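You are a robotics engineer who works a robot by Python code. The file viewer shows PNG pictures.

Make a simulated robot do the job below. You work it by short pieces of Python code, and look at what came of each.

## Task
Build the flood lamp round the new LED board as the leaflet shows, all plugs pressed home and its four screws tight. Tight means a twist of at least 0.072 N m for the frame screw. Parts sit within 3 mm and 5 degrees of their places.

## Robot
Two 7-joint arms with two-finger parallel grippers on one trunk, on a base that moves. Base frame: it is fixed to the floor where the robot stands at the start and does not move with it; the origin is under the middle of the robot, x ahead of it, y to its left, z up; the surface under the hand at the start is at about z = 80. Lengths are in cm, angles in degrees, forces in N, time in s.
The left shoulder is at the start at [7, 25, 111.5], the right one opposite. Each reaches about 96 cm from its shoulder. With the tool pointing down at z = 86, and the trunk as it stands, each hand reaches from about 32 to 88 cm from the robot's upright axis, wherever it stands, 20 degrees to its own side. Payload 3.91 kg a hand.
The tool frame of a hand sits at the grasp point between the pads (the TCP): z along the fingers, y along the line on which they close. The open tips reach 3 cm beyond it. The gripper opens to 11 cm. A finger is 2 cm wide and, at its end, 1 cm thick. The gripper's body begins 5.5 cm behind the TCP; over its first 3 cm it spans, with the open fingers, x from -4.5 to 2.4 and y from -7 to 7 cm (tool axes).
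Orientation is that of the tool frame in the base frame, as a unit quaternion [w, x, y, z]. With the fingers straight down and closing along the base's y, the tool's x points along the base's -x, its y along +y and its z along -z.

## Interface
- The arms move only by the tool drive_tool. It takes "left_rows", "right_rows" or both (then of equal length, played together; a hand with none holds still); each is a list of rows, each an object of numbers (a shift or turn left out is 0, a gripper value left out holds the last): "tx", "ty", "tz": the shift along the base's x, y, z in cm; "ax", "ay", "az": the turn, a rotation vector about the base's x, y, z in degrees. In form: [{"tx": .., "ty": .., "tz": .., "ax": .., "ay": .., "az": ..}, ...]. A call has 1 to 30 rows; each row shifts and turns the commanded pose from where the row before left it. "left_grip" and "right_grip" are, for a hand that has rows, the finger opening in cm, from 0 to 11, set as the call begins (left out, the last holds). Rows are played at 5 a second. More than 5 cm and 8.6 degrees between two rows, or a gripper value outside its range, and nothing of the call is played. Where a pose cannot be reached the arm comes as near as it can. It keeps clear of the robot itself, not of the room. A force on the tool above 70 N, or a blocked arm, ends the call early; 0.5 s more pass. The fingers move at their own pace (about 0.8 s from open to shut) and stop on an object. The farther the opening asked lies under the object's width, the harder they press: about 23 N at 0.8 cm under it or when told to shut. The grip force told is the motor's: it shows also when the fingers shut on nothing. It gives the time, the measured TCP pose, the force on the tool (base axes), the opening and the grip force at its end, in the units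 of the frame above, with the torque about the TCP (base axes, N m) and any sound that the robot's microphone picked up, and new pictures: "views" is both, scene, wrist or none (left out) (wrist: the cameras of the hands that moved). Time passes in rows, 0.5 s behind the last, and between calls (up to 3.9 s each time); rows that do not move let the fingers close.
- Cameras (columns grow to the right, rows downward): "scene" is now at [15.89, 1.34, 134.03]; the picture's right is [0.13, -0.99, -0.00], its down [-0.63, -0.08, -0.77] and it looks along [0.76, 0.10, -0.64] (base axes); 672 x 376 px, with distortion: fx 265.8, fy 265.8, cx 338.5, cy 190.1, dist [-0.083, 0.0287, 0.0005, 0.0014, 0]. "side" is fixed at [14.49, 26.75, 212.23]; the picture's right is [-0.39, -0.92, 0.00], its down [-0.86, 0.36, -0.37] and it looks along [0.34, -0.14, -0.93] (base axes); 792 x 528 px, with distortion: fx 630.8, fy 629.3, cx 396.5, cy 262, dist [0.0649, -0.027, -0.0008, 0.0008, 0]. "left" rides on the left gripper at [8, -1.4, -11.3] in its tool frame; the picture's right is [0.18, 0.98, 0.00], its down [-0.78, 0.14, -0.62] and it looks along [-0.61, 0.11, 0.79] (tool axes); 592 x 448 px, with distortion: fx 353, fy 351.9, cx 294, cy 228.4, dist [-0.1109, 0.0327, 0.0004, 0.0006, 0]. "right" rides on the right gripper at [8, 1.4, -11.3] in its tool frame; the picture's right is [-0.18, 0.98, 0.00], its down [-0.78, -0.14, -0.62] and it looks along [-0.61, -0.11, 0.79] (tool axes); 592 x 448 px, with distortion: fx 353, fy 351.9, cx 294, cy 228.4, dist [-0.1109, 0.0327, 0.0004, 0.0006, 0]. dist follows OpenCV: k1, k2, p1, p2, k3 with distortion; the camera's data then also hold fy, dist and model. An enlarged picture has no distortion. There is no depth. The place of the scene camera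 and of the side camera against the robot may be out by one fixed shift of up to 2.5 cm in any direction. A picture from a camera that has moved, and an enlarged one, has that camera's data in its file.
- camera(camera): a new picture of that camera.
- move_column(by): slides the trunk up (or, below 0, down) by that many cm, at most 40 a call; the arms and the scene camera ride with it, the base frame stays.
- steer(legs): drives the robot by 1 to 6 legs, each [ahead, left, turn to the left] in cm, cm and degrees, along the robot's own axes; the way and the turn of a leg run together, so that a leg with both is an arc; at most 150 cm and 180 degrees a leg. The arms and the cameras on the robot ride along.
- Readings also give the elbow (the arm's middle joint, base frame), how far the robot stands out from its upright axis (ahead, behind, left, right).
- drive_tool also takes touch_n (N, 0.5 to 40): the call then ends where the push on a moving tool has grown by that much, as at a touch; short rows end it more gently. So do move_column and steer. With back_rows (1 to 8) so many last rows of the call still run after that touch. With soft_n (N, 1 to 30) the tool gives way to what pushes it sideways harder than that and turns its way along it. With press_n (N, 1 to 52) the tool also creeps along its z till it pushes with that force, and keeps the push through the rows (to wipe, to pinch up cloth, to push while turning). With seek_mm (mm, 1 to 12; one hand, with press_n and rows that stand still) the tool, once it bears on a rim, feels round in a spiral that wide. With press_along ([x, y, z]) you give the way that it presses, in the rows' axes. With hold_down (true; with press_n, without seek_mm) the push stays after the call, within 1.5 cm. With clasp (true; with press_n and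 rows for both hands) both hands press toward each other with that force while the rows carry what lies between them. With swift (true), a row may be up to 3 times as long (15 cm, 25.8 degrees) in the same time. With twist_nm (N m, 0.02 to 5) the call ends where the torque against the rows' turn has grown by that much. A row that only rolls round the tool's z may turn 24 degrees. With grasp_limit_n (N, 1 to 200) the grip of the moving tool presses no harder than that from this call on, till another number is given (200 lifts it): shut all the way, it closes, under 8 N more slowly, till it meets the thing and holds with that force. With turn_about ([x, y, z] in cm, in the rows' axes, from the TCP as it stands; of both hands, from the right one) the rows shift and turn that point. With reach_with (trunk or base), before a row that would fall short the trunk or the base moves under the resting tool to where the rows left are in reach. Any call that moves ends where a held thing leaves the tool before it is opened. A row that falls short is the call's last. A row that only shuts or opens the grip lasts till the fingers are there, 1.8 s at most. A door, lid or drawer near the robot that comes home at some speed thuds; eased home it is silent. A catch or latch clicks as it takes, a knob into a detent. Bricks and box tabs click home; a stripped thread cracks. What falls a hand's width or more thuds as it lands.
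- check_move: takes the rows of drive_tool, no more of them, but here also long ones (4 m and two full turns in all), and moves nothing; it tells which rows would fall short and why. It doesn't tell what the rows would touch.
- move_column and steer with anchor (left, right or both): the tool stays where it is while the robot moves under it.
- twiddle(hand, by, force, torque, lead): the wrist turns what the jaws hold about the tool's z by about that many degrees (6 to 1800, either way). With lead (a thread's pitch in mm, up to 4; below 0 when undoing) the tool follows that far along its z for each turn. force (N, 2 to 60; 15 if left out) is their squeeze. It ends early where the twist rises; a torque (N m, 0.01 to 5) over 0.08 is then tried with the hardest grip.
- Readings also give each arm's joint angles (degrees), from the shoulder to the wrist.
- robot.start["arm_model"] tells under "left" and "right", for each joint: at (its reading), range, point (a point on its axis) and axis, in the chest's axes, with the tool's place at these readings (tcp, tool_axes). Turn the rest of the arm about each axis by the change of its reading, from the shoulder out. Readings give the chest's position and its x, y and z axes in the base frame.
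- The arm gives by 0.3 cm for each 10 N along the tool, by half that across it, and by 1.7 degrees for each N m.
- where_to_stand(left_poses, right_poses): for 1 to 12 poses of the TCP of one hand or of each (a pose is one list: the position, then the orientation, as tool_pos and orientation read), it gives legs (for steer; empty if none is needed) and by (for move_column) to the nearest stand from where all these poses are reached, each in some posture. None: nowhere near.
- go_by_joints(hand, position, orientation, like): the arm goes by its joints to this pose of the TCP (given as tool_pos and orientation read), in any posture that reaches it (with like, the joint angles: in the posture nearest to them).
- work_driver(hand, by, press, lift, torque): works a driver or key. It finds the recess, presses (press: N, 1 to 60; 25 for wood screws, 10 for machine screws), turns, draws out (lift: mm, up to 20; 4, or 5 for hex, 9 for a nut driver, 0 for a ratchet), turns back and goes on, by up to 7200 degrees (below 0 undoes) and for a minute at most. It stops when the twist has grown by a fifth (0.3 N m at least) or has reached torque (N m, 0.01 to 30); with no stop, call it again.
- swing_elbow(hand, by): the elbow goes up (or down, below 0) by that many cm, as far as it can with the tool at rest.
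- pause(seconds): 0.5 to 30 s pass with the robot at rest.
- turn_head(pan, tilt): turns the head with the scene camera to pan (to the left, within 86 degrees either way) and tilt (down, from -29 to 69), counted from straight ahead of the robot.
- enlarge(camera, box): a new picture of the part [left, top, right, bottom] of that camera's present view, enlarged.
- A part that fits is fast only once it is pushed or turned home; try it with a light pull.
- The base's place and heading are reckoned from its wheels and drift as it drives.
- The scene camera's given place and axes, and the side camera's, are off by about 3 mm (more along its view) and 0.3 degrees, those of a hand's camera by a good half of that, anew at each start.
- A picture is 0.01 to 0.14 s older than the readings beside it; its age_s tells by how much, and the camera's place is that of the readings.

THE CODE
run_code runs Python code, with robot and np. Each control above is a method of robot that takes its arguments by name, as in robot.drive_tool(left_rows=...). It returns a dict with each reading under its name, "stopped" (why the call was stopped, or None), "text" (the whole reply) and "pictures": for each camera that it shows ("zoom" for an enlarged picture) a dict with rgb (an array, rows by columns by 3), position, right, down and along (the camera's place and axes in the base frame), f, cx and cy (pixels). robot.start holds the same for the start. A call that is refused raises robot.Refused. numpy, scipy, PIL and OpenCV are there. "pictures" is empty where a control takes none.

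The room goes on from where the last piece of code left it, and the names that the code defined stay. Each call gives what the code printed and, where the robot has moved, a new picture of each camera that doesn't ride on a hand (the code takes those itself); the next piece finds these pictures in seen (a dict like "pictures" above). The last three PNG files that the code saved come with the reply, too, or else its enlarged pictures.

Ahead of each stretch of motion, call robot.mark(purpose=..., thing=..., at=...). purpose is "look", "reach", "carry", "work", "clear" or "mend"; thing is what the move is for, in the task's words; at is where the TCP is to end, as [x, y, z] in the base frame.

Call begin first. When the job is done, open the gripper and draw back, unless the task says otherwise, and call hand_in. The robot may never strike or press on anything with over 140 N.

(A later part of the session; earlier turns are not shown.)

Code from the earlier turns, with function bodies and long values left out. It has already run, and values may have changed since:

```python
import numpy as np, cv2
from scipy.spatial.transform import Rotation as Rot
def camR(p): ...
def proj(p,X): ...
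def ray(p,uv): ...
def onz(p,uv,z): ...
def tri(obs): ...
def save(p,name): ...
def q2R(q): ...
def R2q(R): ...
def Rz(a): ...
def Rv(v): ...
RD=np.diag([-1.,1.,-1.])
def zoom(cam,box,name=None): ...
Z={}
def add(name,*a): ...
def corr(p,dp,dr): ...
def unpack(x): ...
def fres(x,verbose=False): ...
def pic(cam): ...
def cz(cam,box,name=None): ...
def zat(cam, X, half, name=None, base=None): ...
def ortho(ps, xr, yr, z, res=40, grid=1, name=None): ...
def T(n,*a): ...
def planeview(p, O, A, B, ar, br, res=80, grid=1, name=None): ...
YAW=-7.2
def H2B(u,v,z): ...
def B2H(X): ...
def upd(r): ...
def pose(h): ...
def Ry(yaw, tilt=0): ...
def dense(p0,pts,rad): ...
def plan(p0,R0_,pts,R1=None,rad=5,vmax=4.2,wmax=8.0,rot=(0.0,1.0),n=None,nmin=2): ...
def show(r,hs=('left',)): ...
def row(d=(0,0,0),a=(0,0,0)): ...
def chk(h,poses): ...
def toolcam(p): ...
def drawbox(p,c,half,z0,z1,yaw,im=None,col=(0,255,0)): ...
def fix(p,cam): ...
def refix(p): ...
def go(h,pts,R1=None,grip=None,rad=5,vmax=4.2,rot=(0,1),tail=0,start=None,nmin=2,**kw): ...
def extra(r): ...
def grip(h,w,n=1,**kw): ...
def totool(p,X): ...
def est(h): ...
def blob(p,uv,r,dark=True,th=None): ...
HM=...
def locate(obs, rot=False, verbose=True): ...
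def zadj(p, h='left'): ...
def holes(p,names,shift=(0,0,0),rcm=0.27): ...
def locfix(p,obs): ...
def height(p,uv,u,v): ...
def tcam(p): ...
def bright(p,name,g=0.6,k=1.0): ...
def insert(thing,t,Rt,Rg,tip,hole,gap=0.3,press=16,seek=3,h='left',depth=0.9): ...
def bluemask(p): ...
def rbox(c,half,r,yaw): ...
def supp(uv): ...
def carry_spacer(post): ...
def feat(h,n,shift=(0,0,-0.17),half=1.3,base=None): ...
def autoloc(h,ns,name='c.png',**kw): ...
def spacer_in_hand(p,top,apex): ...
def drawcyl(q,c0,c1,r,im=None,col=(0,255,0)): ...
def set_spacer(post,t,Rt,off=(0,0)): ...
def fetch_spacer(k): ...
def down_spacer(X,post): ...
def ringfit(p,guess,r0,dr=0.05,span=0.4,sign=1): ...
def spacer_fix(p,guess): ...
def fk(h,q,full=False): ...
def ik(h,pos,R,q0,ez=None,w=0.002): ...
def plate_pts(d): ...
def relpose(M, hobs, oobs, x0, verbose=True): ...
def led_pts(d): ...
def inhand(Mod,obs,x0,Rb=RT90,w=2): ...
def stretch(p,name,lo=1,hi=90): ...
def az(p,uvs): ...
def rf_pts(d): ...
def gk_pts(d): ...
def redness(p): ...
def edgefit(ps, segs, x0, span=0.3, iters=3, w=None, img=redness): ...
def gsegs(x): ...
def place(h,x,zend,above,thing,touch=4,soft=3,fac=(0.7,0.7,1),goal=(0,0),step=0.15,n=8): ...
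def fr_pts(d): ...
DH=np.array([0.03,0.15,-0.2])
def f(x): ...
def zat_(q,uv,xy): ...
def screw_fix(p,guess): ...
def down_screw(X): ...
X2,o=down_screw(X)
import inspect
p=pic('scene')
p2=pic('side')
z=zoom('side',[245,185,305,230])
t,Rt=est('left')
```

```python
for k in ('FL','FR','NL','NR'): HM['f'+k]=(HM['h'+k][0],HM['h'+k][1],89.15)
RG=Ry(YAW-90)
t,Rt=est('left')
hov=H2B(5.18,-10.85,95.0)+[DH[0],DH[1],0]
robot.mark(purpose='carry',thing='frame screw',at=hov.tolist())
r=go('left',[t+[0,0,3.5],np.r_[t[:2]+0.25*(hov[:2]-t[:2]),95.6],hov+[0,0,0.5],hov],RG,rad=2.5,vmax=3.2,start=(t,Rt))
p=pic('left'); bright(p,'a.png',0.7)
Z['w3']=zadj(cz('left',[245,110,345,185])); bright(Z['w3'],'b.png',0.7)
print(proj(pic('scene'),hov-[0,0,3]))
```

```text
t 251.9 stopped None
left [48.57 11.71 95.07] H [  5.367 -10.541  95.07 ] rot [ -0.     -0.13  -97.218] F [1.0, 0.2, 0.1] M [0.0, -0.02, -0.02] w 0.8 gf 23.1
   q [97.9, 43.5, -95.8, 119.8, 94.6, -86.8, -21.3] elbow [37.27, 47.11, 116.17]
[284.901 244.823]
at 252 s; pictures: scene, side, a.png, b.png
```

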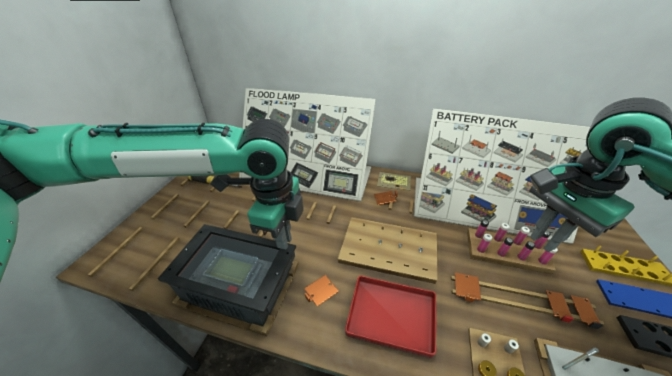

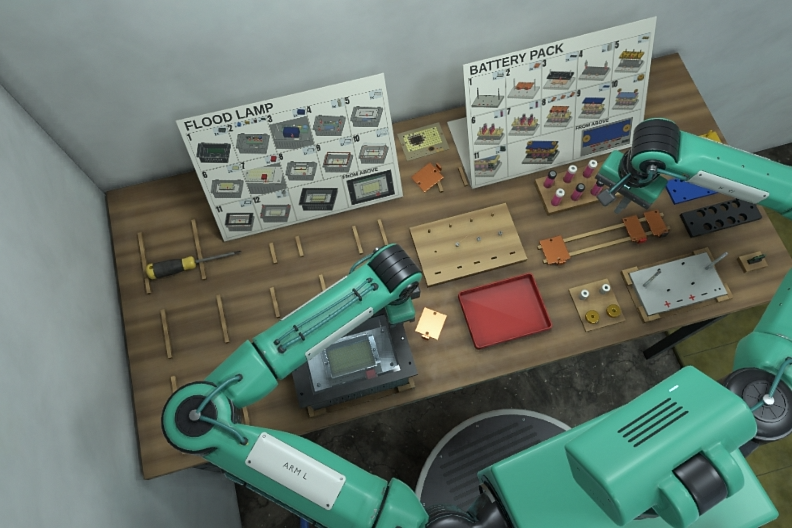

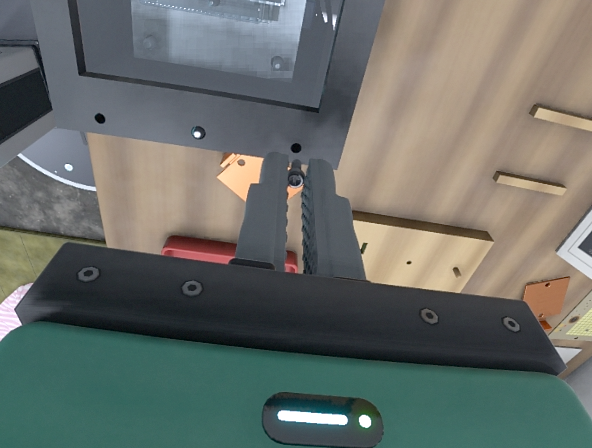

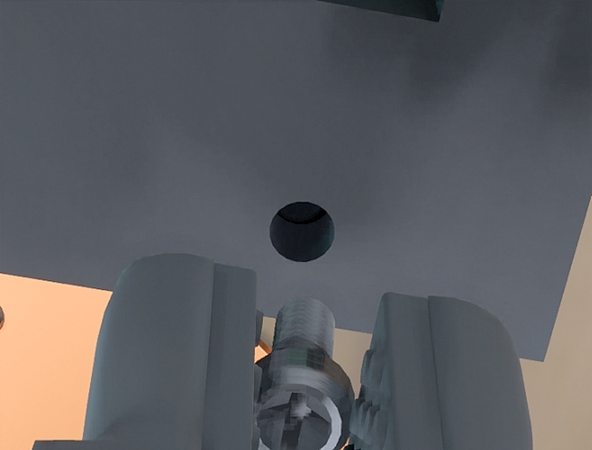

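```python
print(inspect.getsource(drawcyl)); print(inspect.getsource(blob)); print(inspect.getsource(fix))
def holefit(name,h='left',half=(50,37.5),r0=0.27):
    p=pic(h); X=H2B(*HM[name])+DH; uv=proj(p,X)
    c=[min(max(uv[0],half[0]),592-half[0]),min(max(uv[1],half[1]),448-half[1])]
    z=cz(h,[int(c[0]-half[0]),int(c[1]-half[1]),int(c[0]+half[0]),int(c[1]+half[1])])
    Xf,s=ringfit(z,X,r0,0.03,span=0.5)
    return z,Xf,s
zA,XA,sA=holefit('fFR'); zB,XB,sB=holefit('fNR')
print(B2H(XA),sA,B2H(XB),sB,np.linalg.norm(XA-XB))
tA,RA=locate([(zA,'fFR',proj(zA,XA)),(zB,'fNR',proj(zB,XB))])
print(B2H(tA),Rot.from_matrix(RA@RD.T).as_rotvec(degrees=True),'read',B2H(zA['tcp']))
zz=cz('left',[270,140,320,200]); stretch(zz,'a.png',20,150); print(zz['rgb'].shape)
ps=cz('scene',[255,220,315,265]); bright(ps,'b.png',0.6)
bright(zB,'c.png',0.6)
```

```text
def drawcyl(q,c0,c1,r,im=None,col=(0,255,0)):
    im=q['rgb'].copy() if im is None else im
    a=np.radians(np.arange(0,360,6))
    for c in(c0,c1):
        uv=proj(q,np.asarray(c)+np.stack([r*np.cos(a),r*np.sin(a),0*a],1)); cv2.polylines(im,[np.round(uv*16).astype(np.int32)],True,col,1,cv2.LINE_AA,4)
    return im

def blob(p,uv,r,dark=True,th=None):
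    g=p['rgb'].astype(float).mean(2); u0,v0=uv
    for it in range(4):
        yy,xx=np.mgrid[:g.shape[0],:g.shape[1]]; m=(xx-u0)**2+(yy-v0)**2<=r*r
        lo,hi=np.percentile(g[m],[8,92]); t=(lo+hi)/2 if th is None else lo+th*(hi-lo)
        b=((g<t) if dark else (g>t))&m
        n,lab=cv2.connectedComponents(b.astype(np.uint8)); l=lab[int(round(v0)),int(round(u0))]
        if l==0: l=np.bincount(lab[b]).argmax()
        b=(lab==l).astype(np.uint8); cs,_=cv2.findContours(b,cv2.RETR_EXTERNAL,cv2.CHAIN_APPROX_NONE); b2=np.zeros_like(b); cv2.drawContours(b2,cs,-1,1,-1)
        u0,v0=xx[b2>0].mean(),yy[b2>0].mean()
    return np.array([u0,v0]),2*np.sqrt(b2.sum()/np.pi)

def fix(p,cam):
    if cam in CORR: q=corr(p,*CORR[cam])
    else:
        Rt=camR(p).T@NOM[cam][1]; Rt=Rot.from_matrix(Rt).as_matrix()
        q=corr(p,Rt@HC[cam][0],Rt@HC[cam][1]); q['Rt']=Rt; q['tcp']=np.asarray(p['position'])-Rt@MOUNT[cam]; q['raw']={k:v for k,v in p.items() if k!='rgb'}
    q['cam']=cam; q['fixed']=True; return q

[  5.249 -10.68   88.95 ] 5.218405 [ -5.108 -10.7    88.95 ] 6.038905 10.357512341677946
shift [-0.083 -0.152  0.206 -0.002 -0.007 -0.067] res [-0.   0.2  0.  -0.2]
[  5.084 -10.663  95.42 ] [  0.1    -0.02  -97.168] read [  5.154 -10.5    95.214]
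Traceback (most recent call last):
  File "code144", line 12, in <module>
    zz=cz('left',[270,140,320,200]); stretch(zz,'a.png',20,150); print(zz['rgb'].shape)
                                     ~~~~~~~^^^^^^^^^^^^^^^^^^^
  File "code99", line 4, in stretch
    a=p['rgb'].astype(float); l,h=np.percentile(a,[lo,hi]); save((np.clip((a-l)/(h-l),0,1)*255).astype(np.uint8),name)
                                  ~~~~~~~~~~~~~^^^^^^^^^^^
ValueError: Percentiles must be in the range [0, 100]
at 252 s; pictures: 660_zoom.png, 662_zoom.png, 663_zoom.png
```

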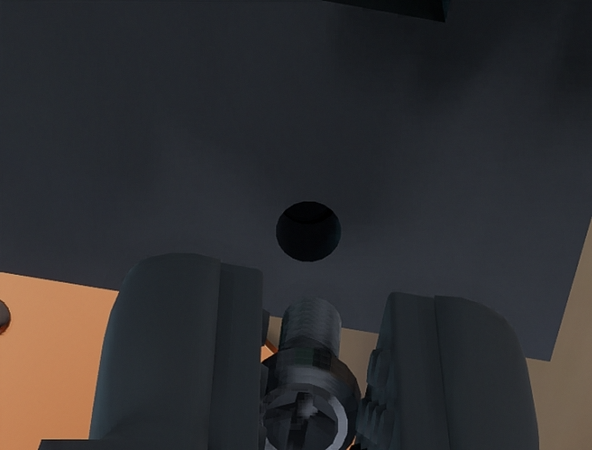

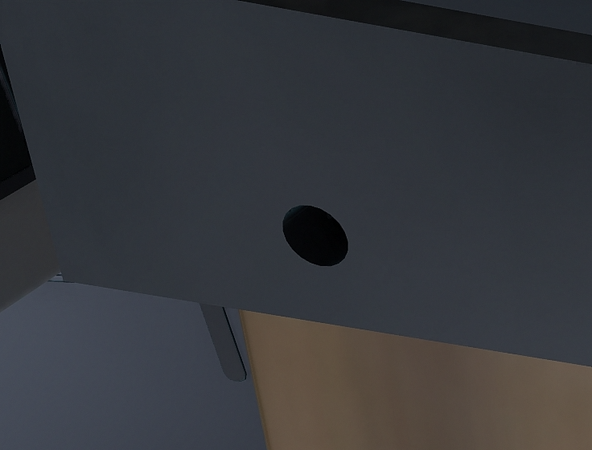

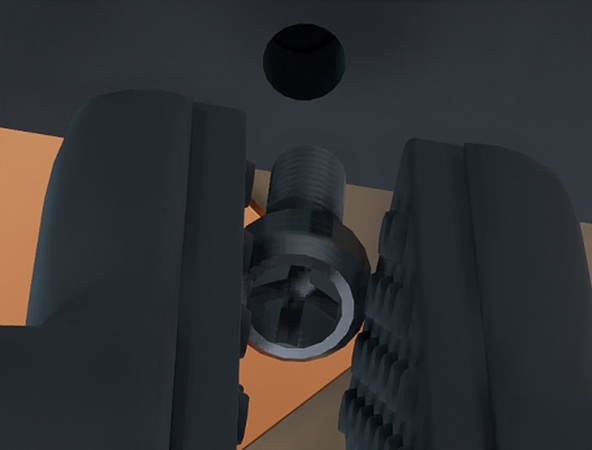

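```python
zz=cz('left',[276,150,316,192]); q=tcam(zz)
im=(np.clip((zz['rgb'].astype(float)-15)/85,0,1)**0.8*255).astype(np.uint8); save(im,'a.png')
c=np.array([0.042,-0.045,2.427])
im2=im.copy()
im2=drawcyl(q,c+[0,0,0.14],c+[0,0,0.41],0.45,im=im2,col=(0,255,0))
im2=drawcyl(q,c+[0,0,1.41],c+[0,0,1.61],0.235,im=im2,col=(255,0,0))
im2=drawcyl(q,c,c,0.36,im=im2,col=(0,0,255))
save(im2,'b.png')
ps=cz('scene',[255,220,315,265]); bright(ps,'c.png',0.6)
```

```text
at 252 s; pictures: a.png, b.png, c.png
```

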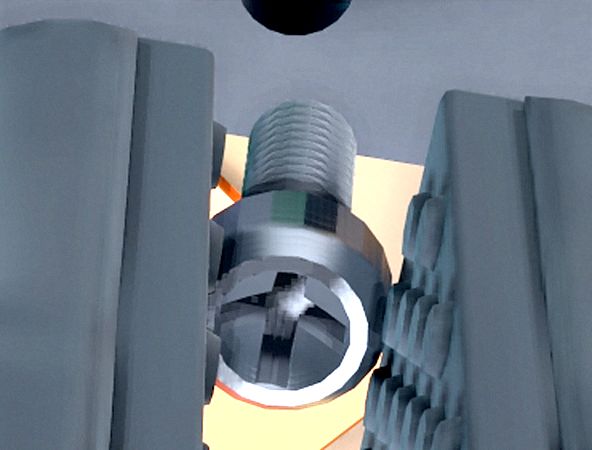

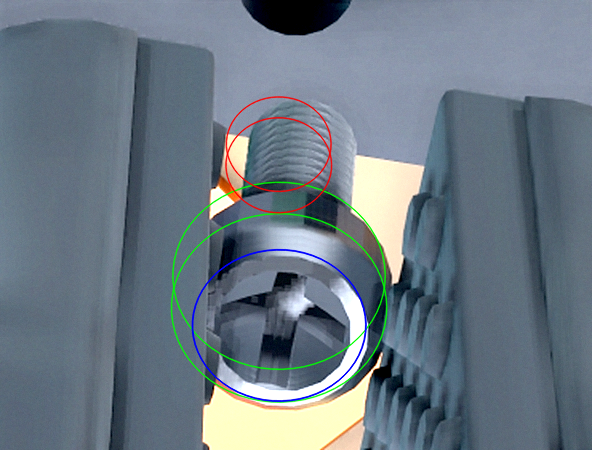

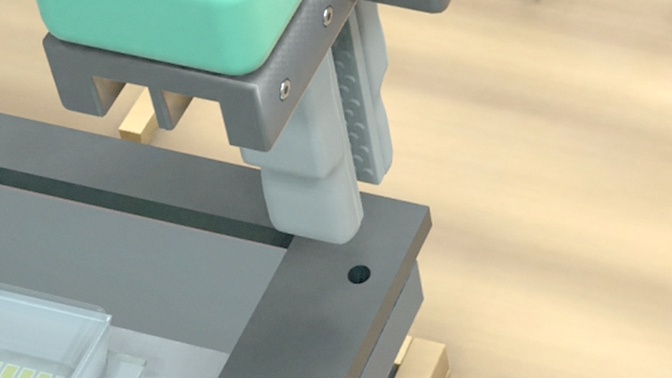

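```python
def edgefit(q,guess,r0,angs,sign=1,dr=0.02,span=0.2,ch=None):
    g=cv2.GaussianBlur(q['rgb'].astype(np.float32).mean(2),(0,0),1.2); a=np.radians(np.array(angs)); U=np.stack([np.cos(a),np.sin(a),0*a],1)
    def sc(X):
        o=proj(q,X+U*(r0+dr)).astype(np.float32); i=proj(q,X+U*(r0-dr)).astype(np.float32)
        d=(cv2.remap(g,o[None,:,0],o[None,:,1],cv2.INTER_LINEAR)-cv2.remap(g,i[None,:,0],i[None,:,1],cv2.INTER_LINEAR))
        d=np.abs(d) if sign==0 else sign*d
        return np.mean(np.sign(d)*np.sqrt(np.abs(d)))
    X=np.array(guess,float)
    for st,n in((span/10,10),(span/50,5)):
        cand=[X+[i*st,j*st,0] for i in range(-n,n+1) for j in range(-n,n+1)]; X=cand[int(np.argmax([sc(c) for c in cand]))]
    return X,sc(X)
tip=onz(q,np.array([302.,148.]),4.02); head=onz(q,np.array([284.,332.]),2.427); print(tip,head)
im2=drawcyl(q,tip,tip,0.245,im=im.copy(),col=(255,0,0)); im2=drawcyl(q,head,head,0.36,im=im2,col=(0,0,255)); save(im2,'a.png')
print('hole in tool',totool(zA,XA))
e,Re=est('left'); print(e,zA['tcp'],pose('left')[0])
```

```text
[0.05  0.061 4.02 ] [ 0.017 -0.019  2.427]
hole in tool [-0.186  0.088  6.264]
[48.467 11.744 95.142] [48.364 11.778 95.214] [48.57 11.71 95.07]
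at 252 s; pictures: a.png
```

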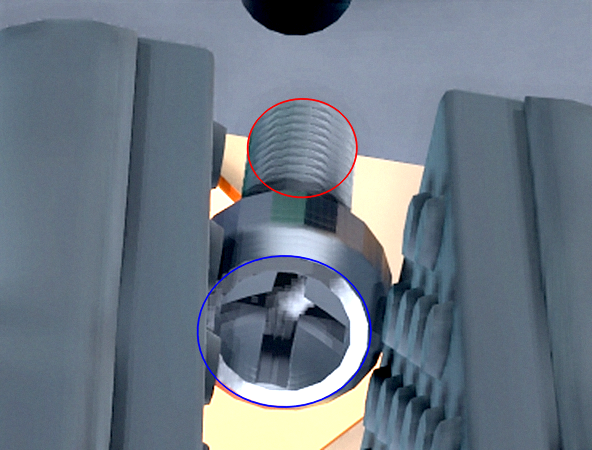

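```python
TIP=tip.copy()
def align_down(zA,XA,TIP,gap=0.25,bias=(-0.04,0,0)):
    d=XA+[0,0,gap]-(zA['tcp']+zA['Rt']@TIP)+bias; print('d',d)
    t,Rt=est('left')
    robot.mark(purpose='carry',thing='frame screw',at=(t+d).tolist())
    return go('left',[t+np.r_[d[:2],d[2]*0.6],t+d],None,start=(t,Rt),vmax=1.0,rad=0.7)
r=align_down(zA,XA,TIP)
zA2,XA2,_=holefit('fFR'); zB2,XB2,_=holefit('fNR'); print(totool(zA2,XA2),totool(zB2,XB2),np.linalg.norm(XA2-XB2))
zz=cz('left',[276,142,316,184]); q=tcam(zz)
im=(np.clip((zz['rgb'].astype(float)-8)/80,0,1)**0.8*255).astype(np.uint8); save(im,'a.png')
```

```text
d [-0.04  -0.236 -1.994]
t 252.9 stopped None
left [48.4  11.44 93.3 ] H [  5.232 -10.83   93.3  ] rot [  0.13   -0.259 -97.218] F [0.9, 0.0, 4.2] M [-0.04, 0.01, 0.02] w 0.8 gf 23.1
   q [96.0, 43.0, -96.7, 119.9, 92.2, -85.4, -20.7] elbow [37.54, 47.18, 115.38]
[0.216 0.086 4.395] [  0.166 -10.267   4.353] 10.352651144708435
at 253 s; pictures: scene, side, a.png
```

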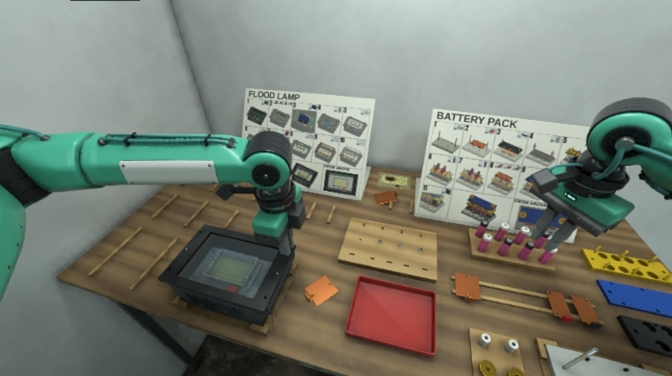

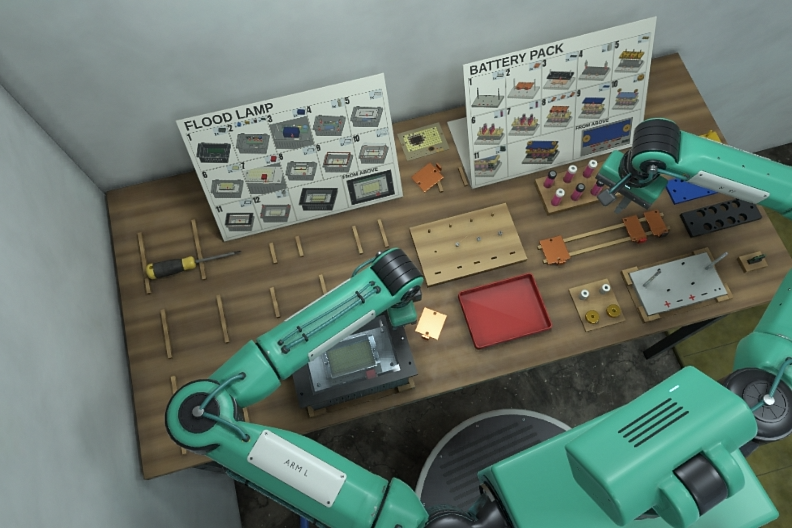

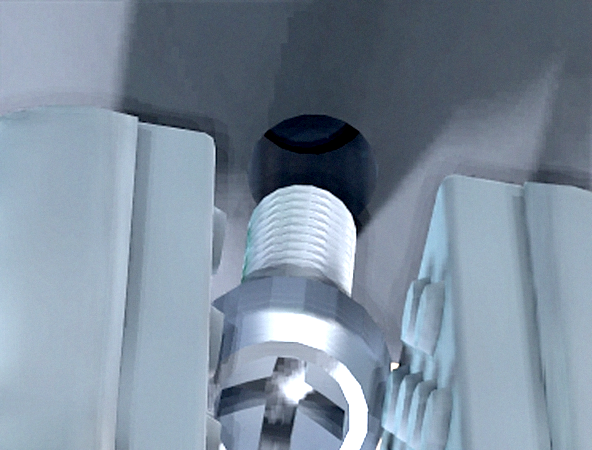

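```python
d=XA2-(zA2['tcp']+zA2['Rt']@TIP); print(d)
t,Rt=est('left')
robot.mark(purpose='carry',thing='frame screw',at=(t+d-[0,0,0.7]).tolist())
rows=[row((d[0]*0.85,d[1]*0.85,-0.1)),row((0,0,-0.1)),row((0,0,-0.15)),row((0,0,-0.15)),row((0,0,-0.2)),row((0,0,-0.2)),row((0,0,-0.15))]
r=upd(robot.drive_tool(left_rows=rows,touch_n=5)); show(r); extra(r)
zz=cz('left',[276,142,316,184]); q=tcam(zz)
im=(np.clip((zz['rgb'].astype(float)-8)/80,0,1)**0.8*255).astype(np.uint8); save(im,'a.png')
zB2,XB2,_=holefit('fNR'); print(totool(zB2,XB2))
```

```text
[ 0.047  0.161 -0.375]
t 254.2 stopped stopped in row 4 (left hand): the force on the tool changed by as much as was asked; the commanded pose now lies on the row's line, as far along as the tool got
left [48.5  11.49 93.24] H [  5.325 -10.768  93.24 ] rot [  0.13   -0.259 -97.218] F [-0.5, 1.2, 0.6] M [0.0, 0.0, -0.01] w 0.8 gf 22.7
   q [95.9, 43.2, -96.6, 119.9, 92.2, -85.4, -20.9] elbow [37.25, 46.9, 114.97]
  * stopped in row 4 (left hand) : the force on the tool changed by as much as was asked; the commanded pose now lies on the row's line, as far along as the tool got
[  0.035 -10.264   4.323]
at 254 s; pictures: scene, side, a.png
```

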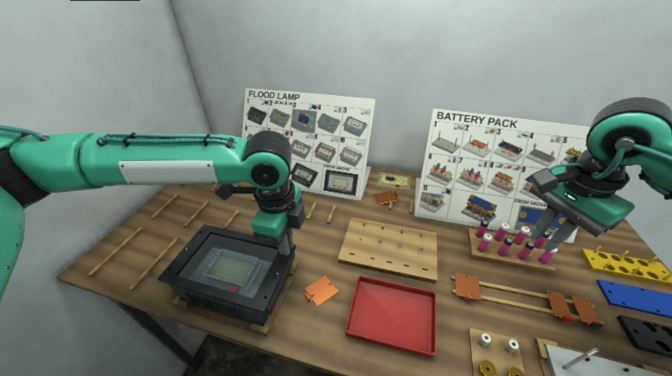

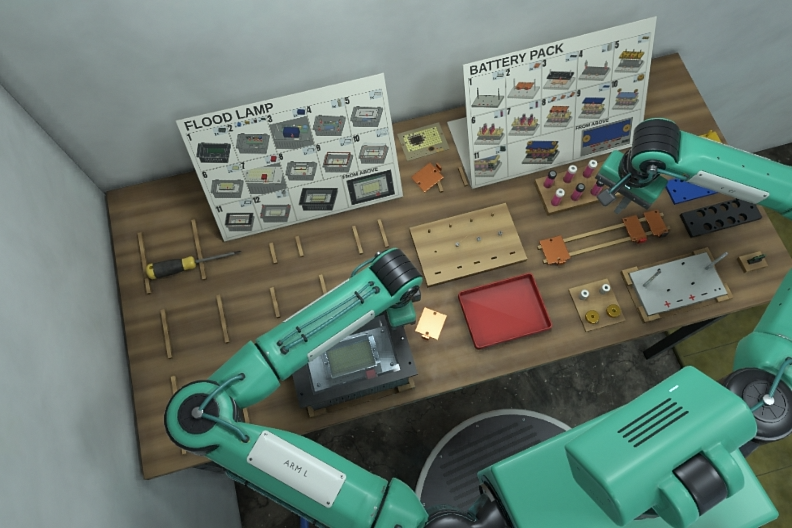

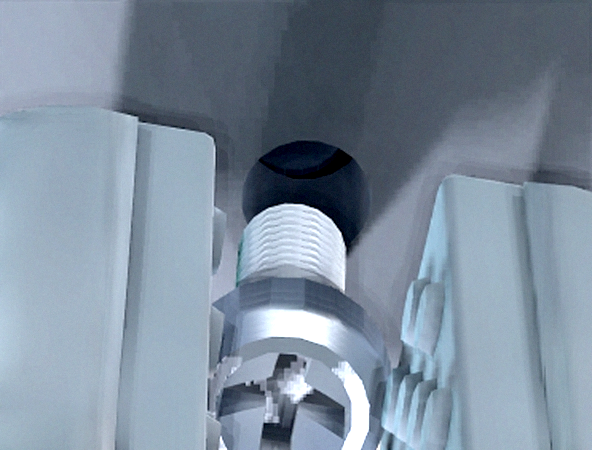

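```python
zz=cz('left',[272,148,320,196]); q=tcam(zz)
im=(np.clip((zz['rgb'].astype(float)-8)/200,0,1)**0.6*255).astype(np.uint8); save(cv2.resize(im,None,fx=2,fy=2,interpolation=cv2.INTER_CUBIC),'a.png')
ps=cz('scene',[265,232,305,262]); bright(ps,'b.png',0.6)
z=zoom('side',[278,186,290,200]); save(z,'c.png')
print(q['f'],q['cx'],q['cy'],zz['rgb'].shape)
```

```text
3268.2 277.4 751.2 (450, 592, 3)
at 254 s; pictures: a.png, b.png, c.png
```

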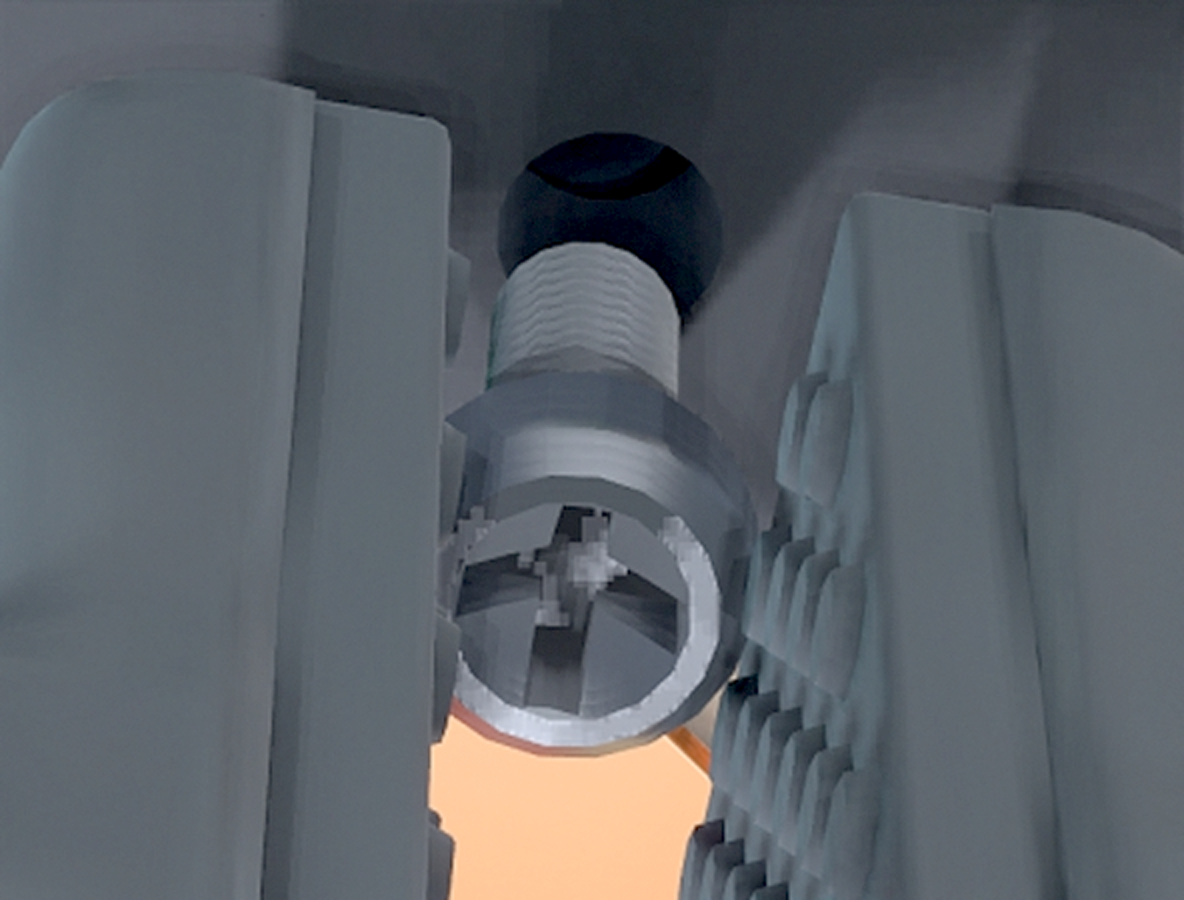

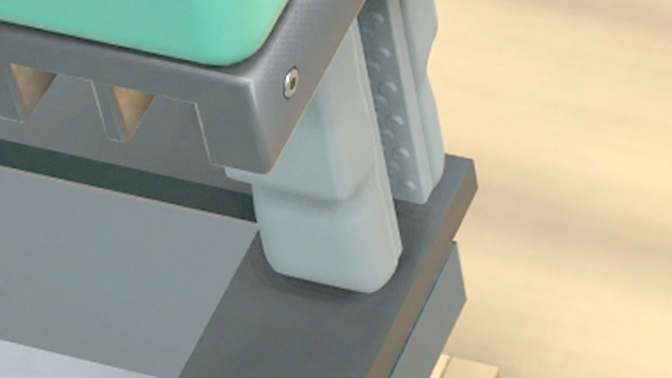

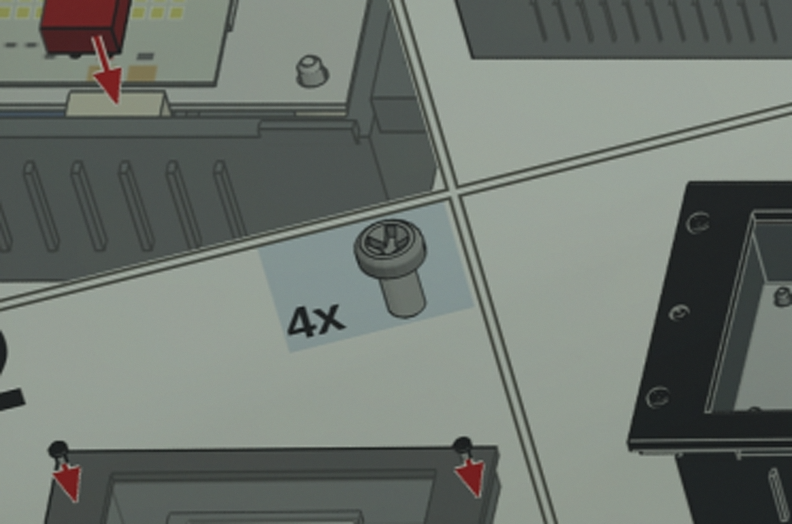

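```python
zf=4.33
tip=onz(q,np.array([293.,164.5]),zf-0.03); hol=onz(q,np.array([305.5,117.]),zf); print(tip,hol,hol-tip)
t,Rt=est('left'); d=Rt@(hol-tip); d[2]=0; print(d)
robot.mark(purpose='mend',thing='frame screw',at=(t+d+[0,0,0.1]).tolist())
rows=[row((0,0,0.2)),row((d[0]*0.5,d[1]*0.5,0.02)),row((d[0]*0.5,d[1]*0.5,-0.07))]
r=upd(robot.drive_tool(left_rows=rows)); show(r); extra(r)
zz=cz('left',[272,148,320,196]); q=tcam(zz)
im=(np.clip((zz['rgb'].astype(float)-8)/200,0,1)**0.6*255).astype(np.uint8); save(cv2.resize(im,None,fx=2,fy=2,interpolation=cv2.INTER_CUBIC),'a.png')
zB2,XB2,_=holefit('fNR'); print(totool(zB2,XB2))
```

```text
[-0.195  0.064  4.3  ] [0.071 0.081 4.33 ] [0.266 0.017 0.03 ]
[0.05  0.262 0.   ]
t 255.0 stopped None
left [48.47 11.72 93.42] H [  5.266 -10.544  93.42 ] rot [  0.13   -0.259 -97.218] F [1.3, 0.1, 0.4] M [0.0, 0.0, -0.01] w 0.8 gf 23.0
   q [96.0, 43.6, -96.4, 119.9, 92.3, -85.6, -21.3] elbow [37.03, 47.32, 115.27]
[ -0.217 -10.284   4.509]
at 255 s; pictures: scene, side, a.png
```

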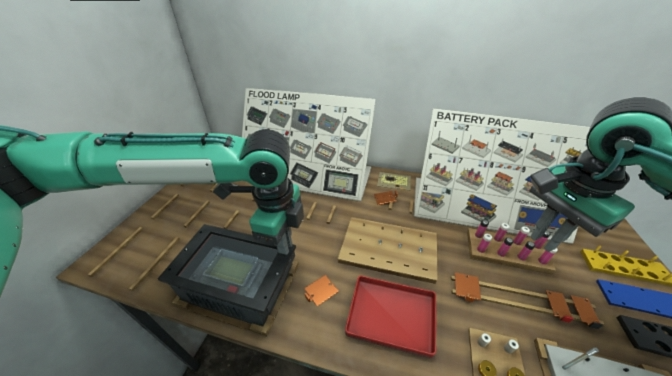

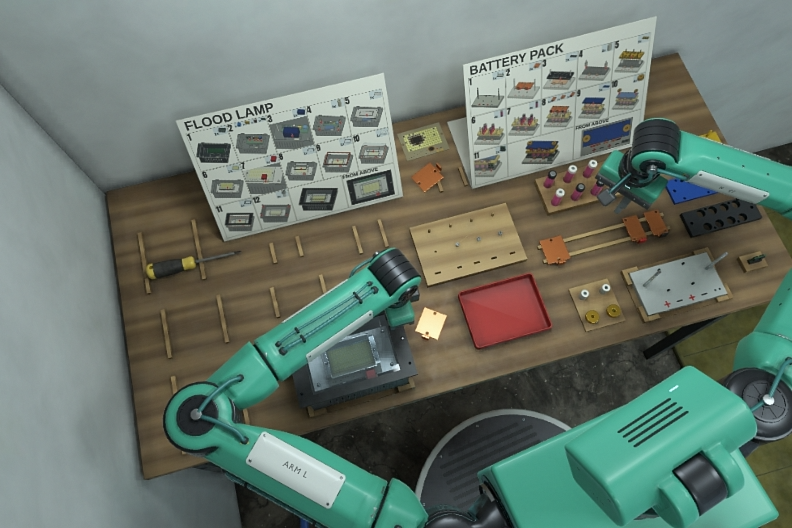

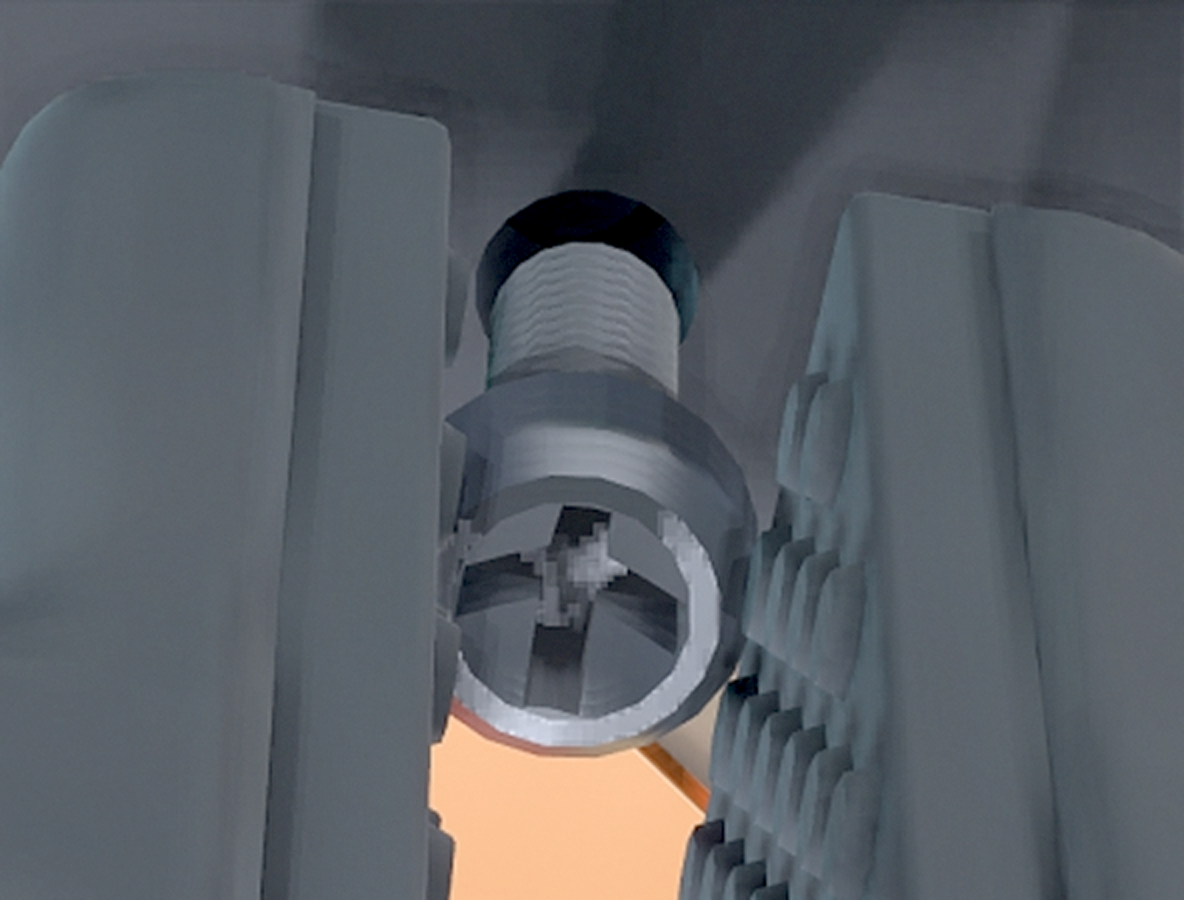

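```python
t,Rt=est('left')
robot.mark(purpose='carry',thing='frame screw',at=(t+[0,-0.1,-1.05]).tolist())
rows=[row((0,0,-0.15)),row((0,0,-0.2)),row((0,-0.03,-0.2)),row((0,-0.03,-0.2)),row((0,-0.03,-0.2)),row((0,-0.02,-0.15)),row((0,0,-0.15)),row((0,0,-0.1))]
r=upd(robot.drive_tool(left_rows=rows,touch_n=5)); show(r); extra(r)
def look_tip(name='a.png',box=[272,148,320,196]):
    zz=cz('left',box); q=tcam(zz)
    im=(np.clip((zz['rgb'].astype(float)-8)/200,0,1)**0.6*255).astype(np.uint8); save(cv2.resize(im,None,fx=2,fy=2,interpolation=cv2.INTER_CUBIC),name); return zz,q
zz,q=look_tip()
zB2,XB2,_=holefit('fNR'); print(totool(zB2,XB2))
```

```text
t 257.2 stopped stopped in row 8 (left hand): the force on the tool changed by as much as was asked; the commanded pose now lies on the row's line, as far along as the tool got
left [48.41 11.64 92.15] H [  5.217 -10.631  92.15 ] rot [ -0.     -0.389 -97.218] F [0.7, -1.6, 0.2] M [-0.05, 0.01, -0.02] w 0.8 gf 22.1
   q [94.8, 43.4, -97.0, 119.9, 90.8, -84.7, -21.0] elbow [37.29, 47.2, 114.37]
  * stopped in row 8 (left hand) : the force on the tool changed by as much as was asked; the commanded pose now lies on the row's line, as far along as the tool got
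[ -0.028 -10.247   3.146]
at 257 s; pictures: scene, side, a.png
```

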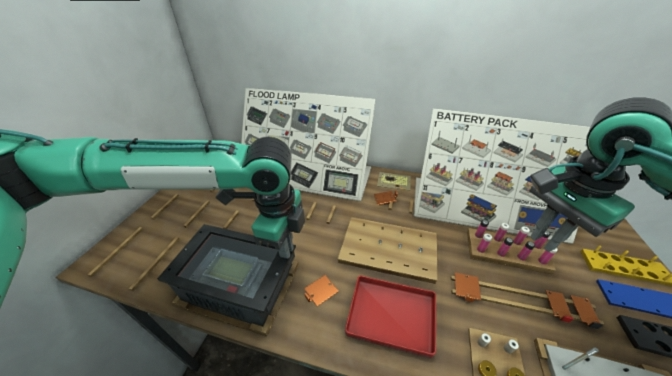

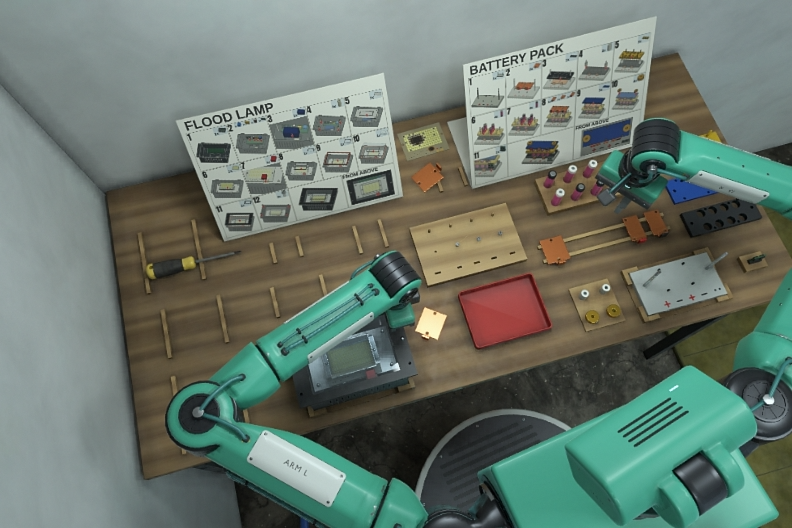

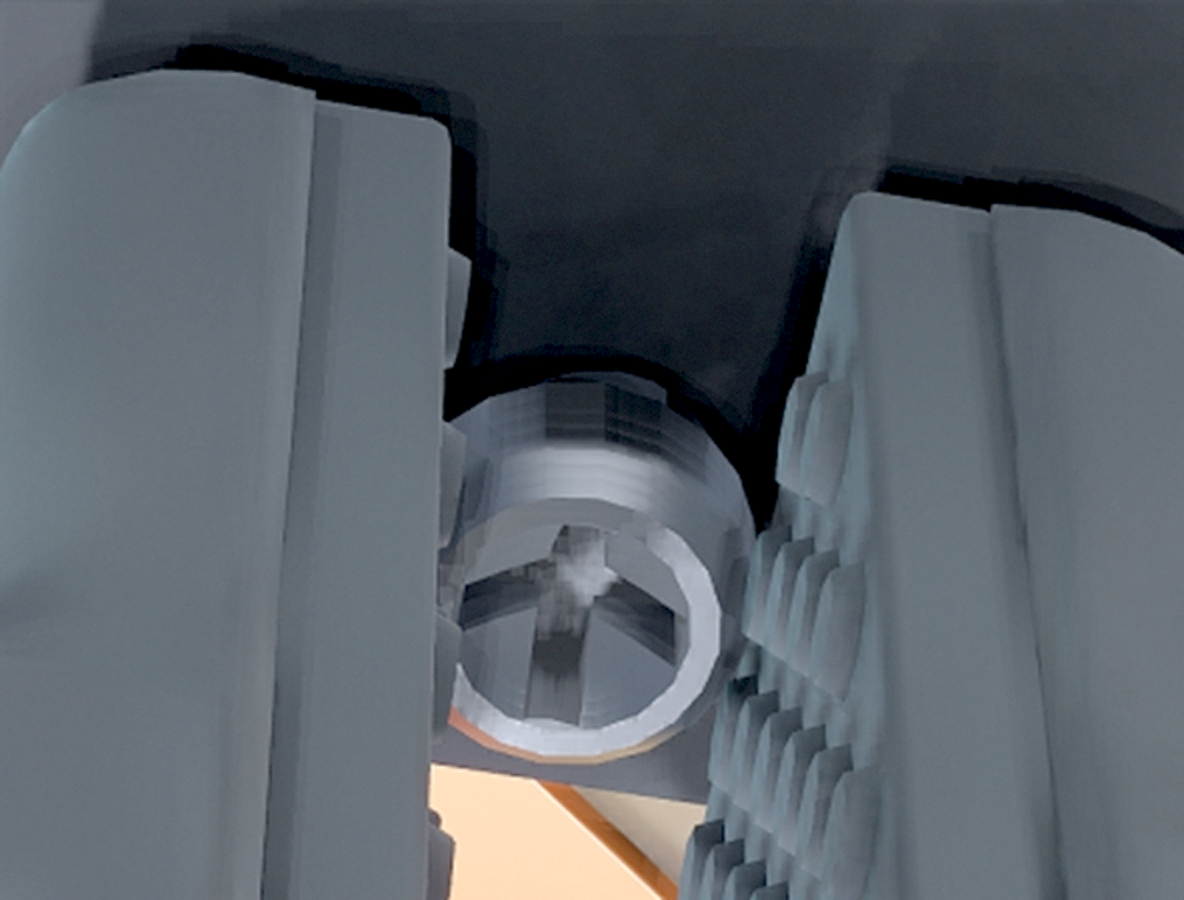

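```python
t,Rt=est('left'); print(t)
robot.mark(purpose='work',thing='frame screw',at=t.tolist())
r=upd(robot.twiddle(hand='left',by=540,force=15,torque=0.1,lead=0.3)); print(r['text'][:900]); show(r); extra(r)
zz,q=look_tip()
```

```text
[48.418 11.612 92.146]
clock: 289.9
left_tool_pos: [48.55, 11.37, 92.06]
left_orientation: [0.001, 0.755, 0.656, 0.004]
left_wrist_force: [0.1, -0.1, 0.0]
left_mean force: [0.32, 0.73, 0.01]
left_moment: [0.03, -0.03, 0.0]
left_grip_width: 1.52
left_grasp_force: 0.0
left_joint angles: [72.6, 41.3, -71.0, 119.9, 81.5, -102.7, -22.8]
left_elbow: [36.86, 46.05, 103.18]
right_tool_pos: [50.05, -36.12, 100.81]
right_orientation: [-0.002, 0.501, 0.865, 0.002]
right_wrist_force: [-0.3, 0.2, 0.4]
right_mean force: [-0.08, 0.19, -0.3]
right_moment: [-0.01, 0.01, -0.03]
right_grip_width: 1.69
right_grasp_force: 0.1
right_joint angles: [86.8, 63.5, -73.6, 116.7, -85.0, 102.5, -66.2]
right_elbow: [26.28, -63.91, 111.46]
trunk travel left (down, up): [-55.7, 38.3]
robot x, y, heading: [0.08, -4.1, 0.0]
stands out: [56.0, 29.0, 57.7, 67.8]
chest position: [0.36, -3.91, 112.11]
chest axes: [[1.0, 0.0015, -0.0036], [-0.0015, 
t 289.9 stopped None
left [48.55 11.37 92.06] H [  5.389 -10.881  92.06 ] rot [  0.519  -0.13  -98.026] F [0.1, -0.1, 0.0] M [0.03, -0.03, 0.0] w 1.52 gf 0.0
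   q [72.6, 41.3, -71.0, 119.9, 81.5, -102.7, -22.8] elbow [36.86, 46.05, 103.18]
  * left_mean force : [0.32, 0.73, 0.01]
  * right_mean force : [-0.08, 0.19, -0.3]
  * fingers rolled : 540.0
  * strokes : 5
at 290 s; pictures: scene, side, a.png
```

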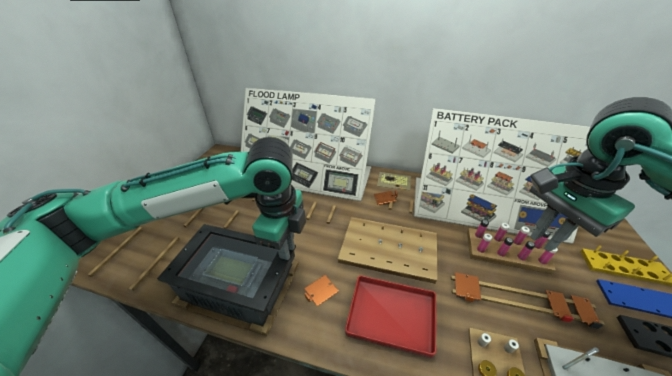

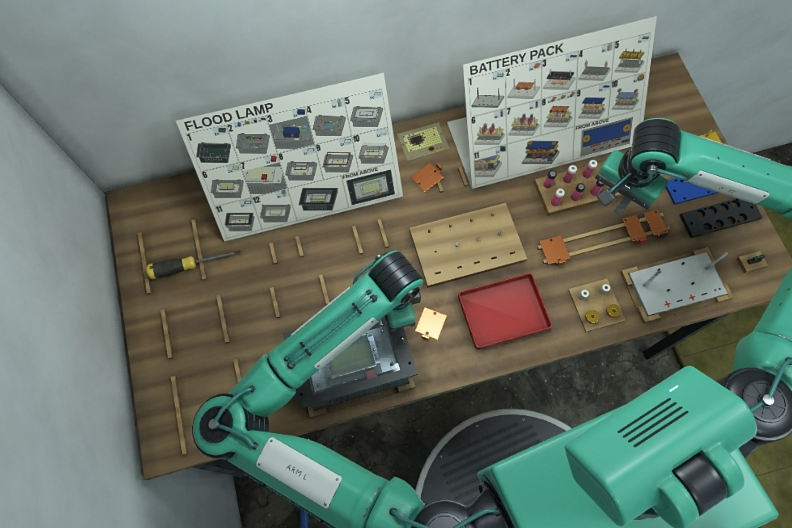

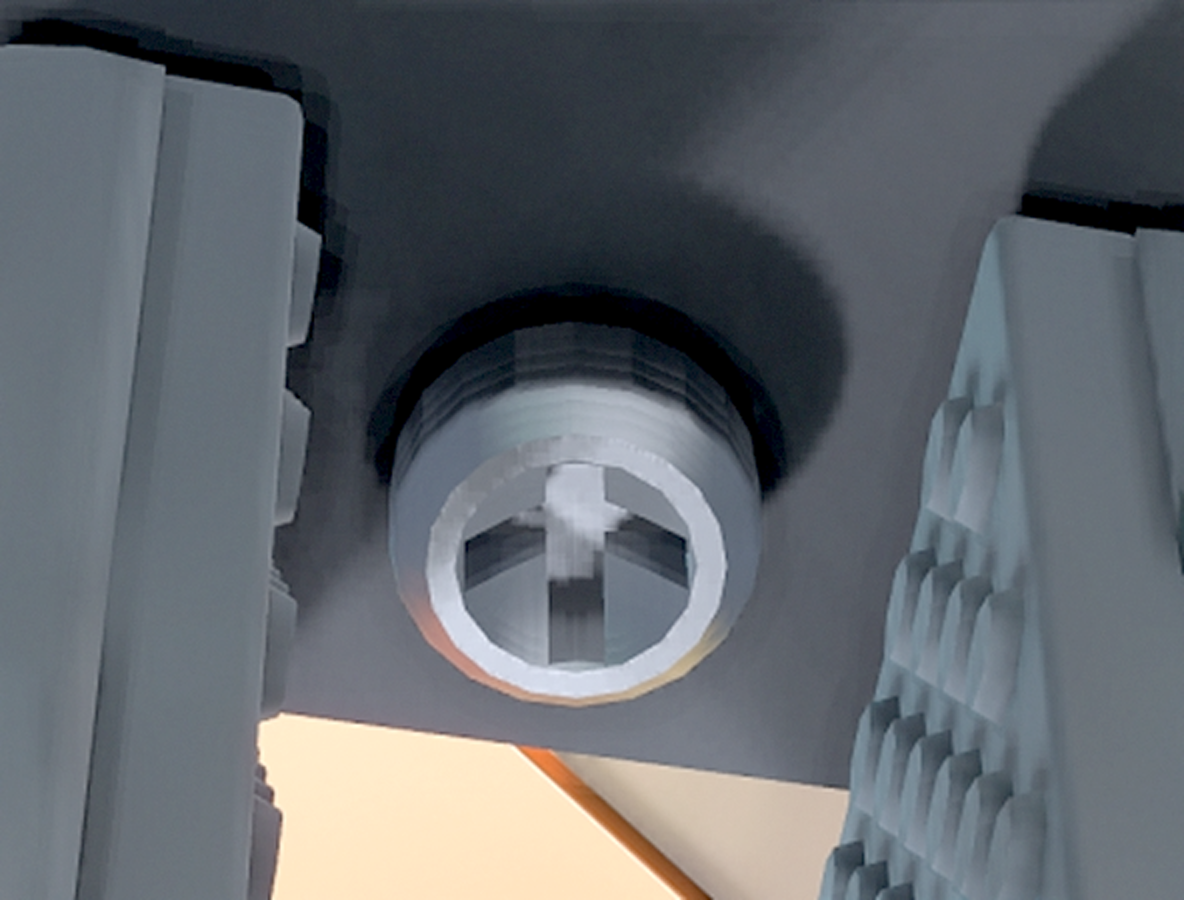

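```python
e1=onz(zA,np.array([0.,272.]),88.95); e2=onz(zA,np.array([548.,360.]),88.95); n=(e2-e1)/np.linalg.norm(e2-e1); EDGE=abs(np.cross(n,XA-e1)[2]); print('hole to edge',EDGE)
zB2,XB2,_=holefit('fNR'); print(totool(zB2,XB2), zB2['tcp'])
def head_h(zz,top_uv,edge_uv,zf=88.95):
    # height of the head's top over the frame, from its offset to the frame's short edge
    a=onz(zz,np.array(edge_uv[0])/2.,zf); b=onz(zz,np.array(edge_uv[1])/2.,zf); n=(b-a)/np.linalg.norm(b-a)
    hs=np.linspace(0,1.2,121); ds=[abs(np.cross(n,onz(zz,np.array(top_uv)/2.,zf+h)-a)[2]) for h in hs]
    h=hs[int(np.argmin(np.abs(np.array(ds)-EDGE)))]; X=onz(zz,np.array(top_uv)/2.,zf+h)
    return h,totool(zz,X)
print(head_h(zz,(576,567),[(282,712),(848,791)]))
print(r['text'][900:])
ps=cz('scene',[265,236,305,266]); bright(ps,'b.png',0.6)
```

```text
hole to edge 0.8884659263710523
[ -0.089 -10.273   3.108] [48.299 11.385 92.101]
(np.float64(0.64), array([ 0.108, -0.023,  2.512]))
1.0, 0.0006], [0.0036, -0.0006, 1.0]]
head pan, tilt: [7.6, 39.5]
fingers rolled: 540.0
strokes: 5
at 290 s; pictures: b.png
```

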